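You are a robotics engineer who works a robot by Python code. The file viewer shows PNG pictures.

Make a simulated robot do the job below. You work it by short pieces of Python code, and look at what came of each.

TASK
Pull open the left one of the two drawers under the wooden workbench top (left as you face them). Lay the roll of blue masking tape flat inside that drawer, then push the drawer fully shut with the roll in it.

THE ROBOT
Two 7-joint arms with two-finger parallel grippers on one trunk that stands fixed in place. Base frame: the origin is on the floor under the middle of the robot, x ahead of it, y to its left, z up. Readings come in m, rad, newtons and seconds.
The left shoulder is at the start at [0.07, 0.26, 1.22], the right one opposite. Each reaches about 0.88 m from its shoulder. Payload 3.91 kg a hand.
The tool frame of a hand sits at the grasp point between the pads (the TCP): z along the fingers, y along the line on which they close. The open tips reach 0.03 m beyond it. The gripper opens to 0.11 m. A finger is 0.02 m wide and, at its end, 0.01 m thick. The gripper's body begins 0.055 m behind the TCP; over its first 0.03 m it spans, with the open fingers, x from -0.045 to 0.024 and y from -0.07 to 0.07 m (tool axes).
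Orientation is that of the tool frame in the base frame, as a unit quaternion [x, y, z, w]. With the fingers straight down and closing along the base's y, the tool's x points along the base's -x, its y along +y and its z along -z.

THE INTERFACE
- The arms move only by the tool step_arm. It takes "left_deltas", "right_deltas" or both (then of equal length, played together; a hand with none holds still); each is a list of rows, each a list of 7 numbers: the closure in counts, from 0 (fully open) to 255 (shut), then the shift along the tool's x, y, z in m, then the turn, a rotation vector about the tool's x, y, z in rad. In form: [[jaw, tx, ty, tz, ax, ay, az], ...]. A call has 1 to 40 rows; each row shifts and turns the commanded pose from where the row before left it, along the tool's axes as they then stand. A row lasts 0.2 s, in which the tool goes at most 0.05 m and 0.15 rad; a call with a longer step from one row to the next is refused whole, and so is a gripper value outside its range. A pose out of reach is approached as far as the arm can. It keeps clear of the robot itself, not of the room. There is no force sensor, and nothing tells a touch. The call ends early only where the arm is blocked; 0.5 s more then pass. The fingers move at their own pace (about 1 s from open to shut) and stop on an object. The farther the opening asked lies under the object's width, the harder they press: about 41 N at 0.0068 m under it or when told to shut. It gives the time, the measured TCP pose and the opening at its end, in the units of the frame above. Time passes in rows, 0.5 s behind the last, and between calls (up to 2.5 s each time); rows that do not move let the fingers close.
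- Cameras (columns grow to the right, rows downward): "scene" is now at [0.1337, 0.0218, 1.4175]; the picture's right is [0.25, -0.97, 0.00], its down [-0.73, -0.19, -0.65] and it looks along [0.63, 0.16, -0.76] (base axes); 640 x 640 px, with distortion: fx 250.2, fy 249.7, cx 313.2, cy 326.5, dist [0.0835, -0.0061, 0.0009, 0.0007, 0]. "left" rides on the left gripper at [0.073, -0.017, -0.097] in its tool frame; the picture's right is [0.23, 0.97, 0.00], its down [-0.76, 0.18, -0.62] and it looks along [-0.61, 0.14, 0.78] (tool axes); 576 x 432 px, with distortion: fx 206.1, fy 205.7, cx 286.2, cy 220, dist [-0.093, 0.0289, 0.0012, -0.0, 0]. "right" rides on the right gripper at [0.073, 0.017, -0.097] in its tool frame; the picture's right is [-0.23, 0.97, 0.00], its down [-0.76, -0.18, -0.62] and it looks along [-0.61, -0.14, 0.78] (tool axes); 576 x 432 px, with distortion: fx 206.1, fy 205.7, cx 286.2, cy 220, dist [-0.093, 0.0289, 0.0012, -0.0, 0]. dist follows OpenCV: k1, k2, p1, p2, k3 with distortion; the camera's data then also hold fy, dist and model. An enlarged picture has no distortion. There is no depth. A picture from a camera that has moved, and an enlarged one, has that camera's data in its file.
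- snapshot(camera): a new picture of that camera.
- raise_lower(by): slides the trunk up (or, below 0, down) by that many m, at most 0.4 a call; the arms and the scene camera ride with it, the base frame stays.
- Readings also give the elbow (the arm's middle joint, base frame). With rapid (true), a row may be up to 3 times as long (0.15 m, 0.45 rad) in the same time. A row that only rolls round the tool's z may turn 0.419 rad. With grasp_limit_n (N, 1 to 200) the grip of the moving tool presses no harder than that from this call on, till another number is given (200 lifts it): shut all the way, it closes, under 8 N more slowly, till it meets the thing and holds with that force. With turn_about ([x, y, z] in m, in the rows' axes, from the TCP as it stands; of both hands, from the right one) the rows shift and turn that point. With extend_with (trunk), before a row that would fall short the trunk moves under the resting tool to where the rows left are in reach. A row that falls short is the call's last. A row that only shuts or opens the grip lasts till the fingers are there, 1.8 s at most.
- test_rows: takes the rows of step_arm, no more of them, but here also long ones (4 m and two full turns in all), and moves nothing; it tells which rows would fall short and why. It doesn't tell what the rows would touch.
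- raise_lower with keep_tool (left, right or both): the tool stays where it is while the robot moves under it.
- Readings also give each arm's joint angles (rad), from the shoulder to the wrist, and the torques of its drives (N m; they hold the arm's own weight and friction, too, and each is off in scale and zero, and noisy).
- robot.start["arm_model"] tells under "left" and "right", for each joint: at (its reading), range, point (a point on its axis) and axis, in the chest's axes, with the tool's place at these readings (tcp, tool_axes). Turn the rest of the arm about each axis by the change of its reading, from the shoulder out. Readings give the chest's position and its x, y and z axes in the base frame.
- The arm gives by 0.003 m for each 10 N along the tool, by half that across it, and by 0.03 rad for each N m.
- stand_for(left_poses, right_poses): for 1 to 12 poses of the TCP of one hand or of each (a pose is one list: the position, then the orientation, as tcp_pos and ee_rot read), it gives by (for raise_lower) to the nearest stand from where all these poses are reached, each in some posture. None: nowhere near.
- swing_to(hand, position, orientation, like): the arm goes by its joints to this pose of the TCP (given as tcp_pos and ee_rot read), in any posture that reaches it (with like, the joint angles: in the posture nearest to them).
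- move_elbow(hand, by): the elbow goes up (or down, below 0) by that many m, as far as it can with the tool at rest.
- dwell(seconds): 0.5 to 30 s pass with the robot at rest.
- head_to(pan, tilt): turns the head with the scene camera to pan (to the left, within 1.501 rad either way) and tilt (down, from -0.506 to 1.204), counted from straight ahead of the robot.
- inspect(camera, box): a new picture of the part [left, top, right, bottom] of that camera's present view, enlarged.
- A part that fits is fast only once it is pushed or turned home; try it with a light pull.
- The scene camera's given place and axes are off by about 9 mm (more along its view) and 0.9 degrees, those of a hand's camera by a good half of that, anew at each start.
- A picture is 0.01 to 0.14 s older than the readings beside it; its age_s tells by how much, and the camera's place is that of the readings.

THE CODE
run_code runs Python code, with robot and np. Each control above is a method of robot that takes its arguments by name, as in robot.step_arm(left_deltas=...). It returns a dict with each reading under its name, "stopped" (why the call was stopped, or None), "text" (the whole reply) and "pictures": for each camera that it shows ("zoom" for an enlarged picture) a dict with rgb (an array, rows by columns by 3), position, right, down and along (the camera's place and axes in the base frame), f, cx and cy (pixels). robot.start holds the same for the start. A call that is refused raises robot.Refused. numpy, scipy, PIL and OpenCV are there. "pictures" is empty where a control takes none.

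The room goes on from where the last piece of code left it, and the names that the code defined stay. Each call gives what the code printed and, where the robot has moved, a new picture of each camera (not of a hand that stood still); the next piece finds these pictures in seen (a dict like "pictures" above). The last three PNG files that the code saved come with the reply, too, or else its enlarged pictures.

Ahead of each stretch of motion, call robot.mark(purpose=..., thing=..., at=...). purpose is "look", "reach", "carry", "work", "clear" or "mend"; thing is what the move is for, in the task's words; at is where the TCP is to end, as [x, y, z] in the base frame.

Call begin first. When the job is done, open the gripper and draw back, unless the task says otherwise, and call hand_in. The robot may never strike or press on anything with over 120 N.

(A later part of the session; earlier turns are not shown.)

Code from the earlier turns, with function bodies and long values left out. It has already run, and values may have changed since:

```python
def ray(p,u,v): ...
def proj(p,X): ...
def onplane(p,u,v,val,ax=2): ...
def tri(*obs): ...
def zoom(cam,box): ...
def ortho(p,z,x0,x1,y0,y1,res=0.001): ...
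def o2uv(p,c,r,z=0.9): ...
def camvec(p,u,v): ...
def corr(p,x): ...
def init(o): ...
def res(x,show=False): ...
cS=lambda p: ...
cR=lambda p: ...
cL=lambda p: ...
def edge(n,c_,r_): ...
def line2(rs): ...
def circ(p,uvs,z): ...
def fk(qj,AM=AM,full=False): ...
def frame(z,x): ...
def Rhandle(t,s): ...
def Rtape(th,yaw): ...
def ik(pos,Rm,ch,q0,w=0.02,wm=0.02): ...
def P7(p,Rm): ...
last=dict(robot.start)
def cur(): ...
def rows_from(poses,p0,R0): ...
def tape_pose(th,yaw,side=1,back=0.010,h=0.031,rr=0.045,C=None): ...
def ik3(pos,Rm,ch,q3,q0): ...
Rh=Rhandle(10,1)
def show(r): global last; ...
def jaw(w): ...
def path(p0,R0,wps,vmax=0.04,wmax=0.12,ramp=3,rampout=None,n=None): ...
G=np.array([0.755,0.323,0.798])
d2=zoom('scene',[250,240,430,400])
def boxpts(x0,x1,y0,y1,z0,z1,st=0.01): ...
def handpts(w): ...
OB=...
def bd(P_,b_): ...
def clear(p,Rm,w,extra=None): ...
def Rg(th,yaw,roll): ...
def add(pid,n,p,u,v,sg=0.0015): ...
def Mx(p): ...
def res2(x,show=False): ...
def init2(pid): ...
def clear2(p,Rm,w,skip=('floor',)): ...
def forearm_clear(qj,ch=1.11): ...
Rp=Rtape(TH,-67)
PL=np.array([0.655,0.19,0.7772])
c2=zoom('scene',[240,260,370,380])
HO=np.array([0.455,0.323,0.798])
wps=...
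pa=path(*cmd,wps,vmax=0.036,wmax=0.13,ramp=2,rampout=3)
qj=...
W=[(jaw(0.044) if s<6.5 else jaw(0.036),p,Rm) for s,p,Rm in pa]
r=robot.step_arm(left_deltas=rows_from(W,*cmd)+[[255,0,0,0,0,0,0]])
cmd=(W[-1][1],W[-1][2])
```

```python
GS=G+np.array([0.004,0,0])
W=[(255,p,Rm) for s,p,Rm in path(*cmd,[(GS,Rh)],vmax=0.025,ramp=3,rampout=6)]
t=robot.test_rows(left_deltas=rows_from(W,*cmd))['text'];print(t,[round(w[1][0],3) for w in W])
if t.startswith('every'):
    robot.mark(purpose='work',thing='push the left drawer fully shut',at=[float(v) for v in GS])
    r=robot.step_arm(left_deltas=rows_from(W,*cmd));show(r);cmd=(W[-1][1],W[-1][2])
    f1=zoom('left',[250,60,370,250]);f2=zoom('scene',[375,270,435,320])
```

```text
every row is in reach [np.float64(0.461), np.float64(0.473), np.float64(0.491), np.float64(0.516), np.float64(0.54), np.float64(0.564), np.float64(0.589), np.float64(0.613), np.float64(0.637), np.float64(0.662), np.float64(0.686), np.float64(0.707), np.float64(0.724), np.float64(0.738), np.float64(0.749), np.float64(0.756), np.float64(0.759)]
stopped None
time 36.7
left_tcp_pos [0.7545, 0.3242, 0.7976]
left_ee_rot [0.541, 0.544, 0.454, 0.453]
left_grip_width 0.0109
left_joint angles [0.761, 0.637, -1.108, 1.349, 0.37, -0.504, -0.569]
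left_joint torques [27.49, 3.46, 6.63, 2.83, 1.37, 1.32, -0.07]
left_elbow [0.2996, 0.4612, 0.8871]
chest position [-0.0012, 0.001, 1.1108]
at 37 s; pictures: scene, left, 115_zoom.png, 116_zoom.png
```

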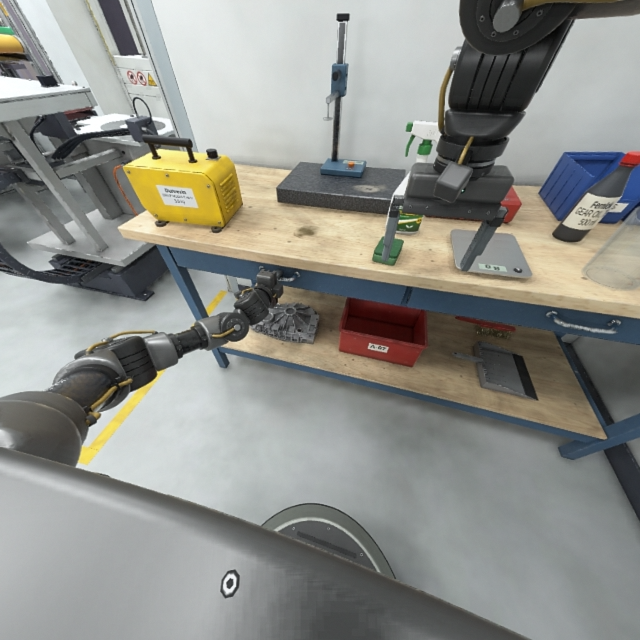

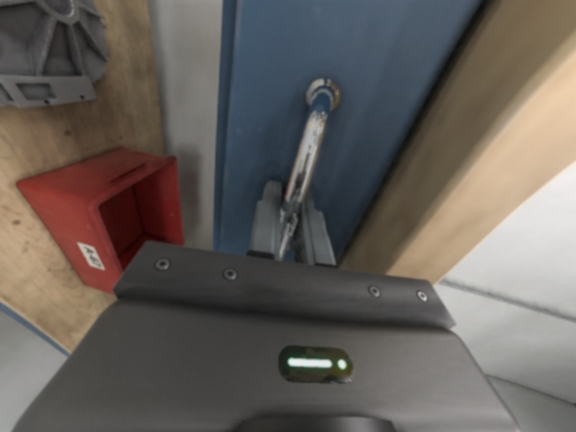

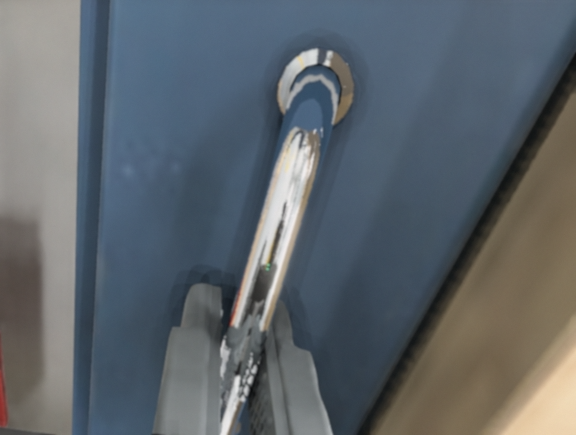

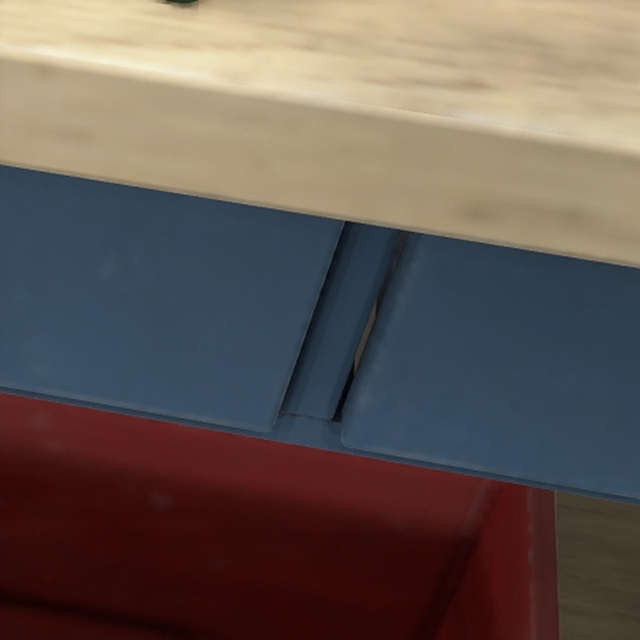

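```python
end=np.array([0.58,0.33,0.83])
robot.mark(purpose='clear',thing='handle of the left drawer',at=[float(v) for v in end])
pa=path(*cmd,[(np.array([0.70,0.323,0.8065]),Rh),(end,Rh)],vmax=0.03,ramp=2,rampout=3)
W=[(jaw(0.036) if p[0]>0.67 else 0,p,Rm) for s,p,Rm in pa]
r=robot.step_arm(left_deltas=[[int(round(jaw(0.036))),0,0,0,0,0,0]]+rows_from(W,*cmd));show(r);cmd=(W[-1][1],W[-1][2])
f3=zoom('scene',[375,270,435,320]);f4=zoom('scene',[250,255,310,300]);f5=zoom('scene',[100,130,640,440])
```

```text
stopped None
time 39.6
left_tcp_pos [0.5811, 0.3285, 0.8307]
left_ee_rot [0.542, 0.541, 0.454, 0.455]
left_grip_width 0.1102
left_joint angles [0.475, 0.927, -1.141, 2.04, 0.782, -0.738, -0.888]
left_joint torques [13.84, 8.43, 5.06, 5.01, 1.0, 1.08, -0.04]
left_elbow [0.1953, 0.5432, 0.892]
chest position [-0.0003, 0.0004, 1.1088]
at 40 s; pictures: scene, left, 119_zoom.png, 120_zoom.png, 121_zoom.png
```

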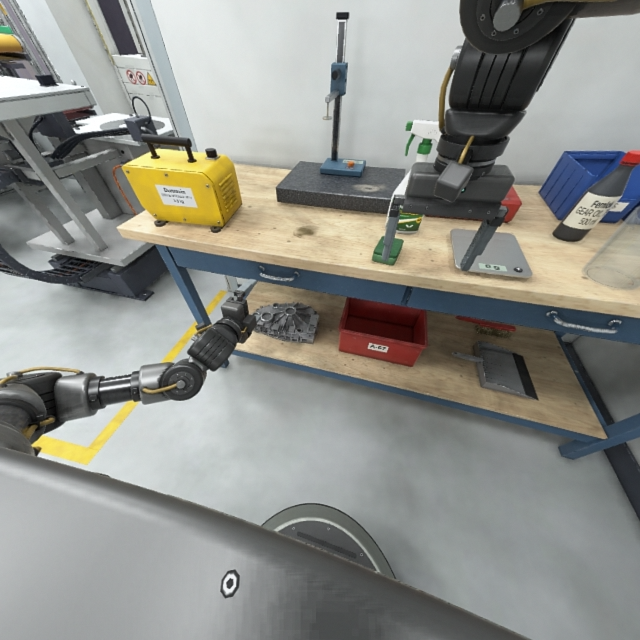

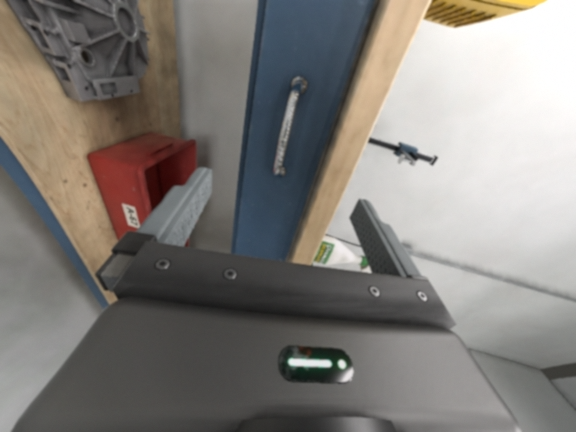

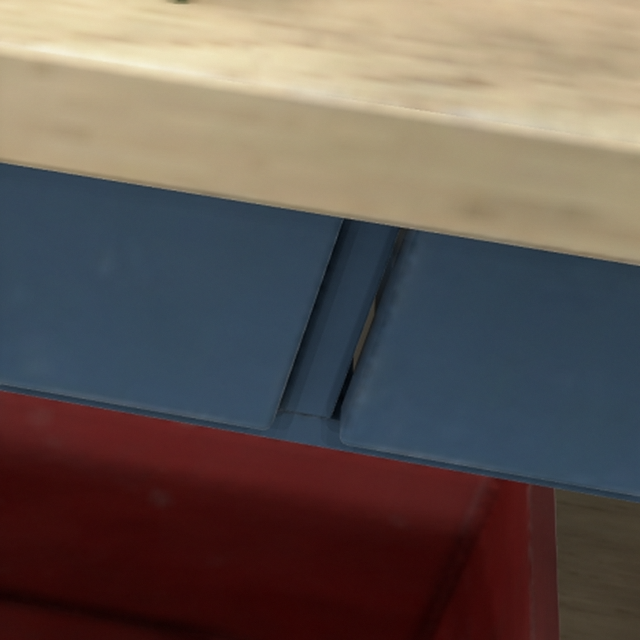

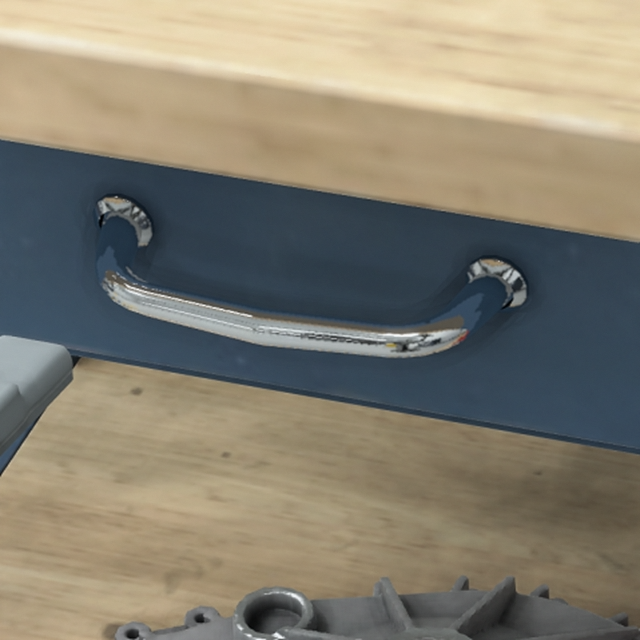

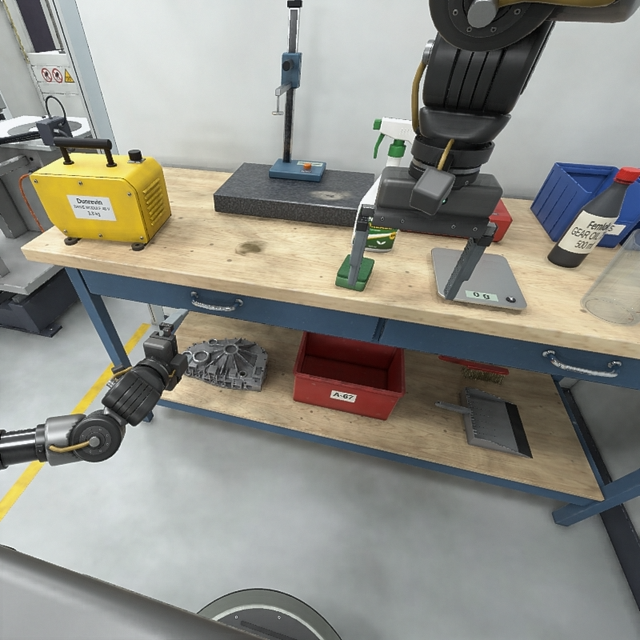

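Request:
hand_in()

```text
Handed in.
```

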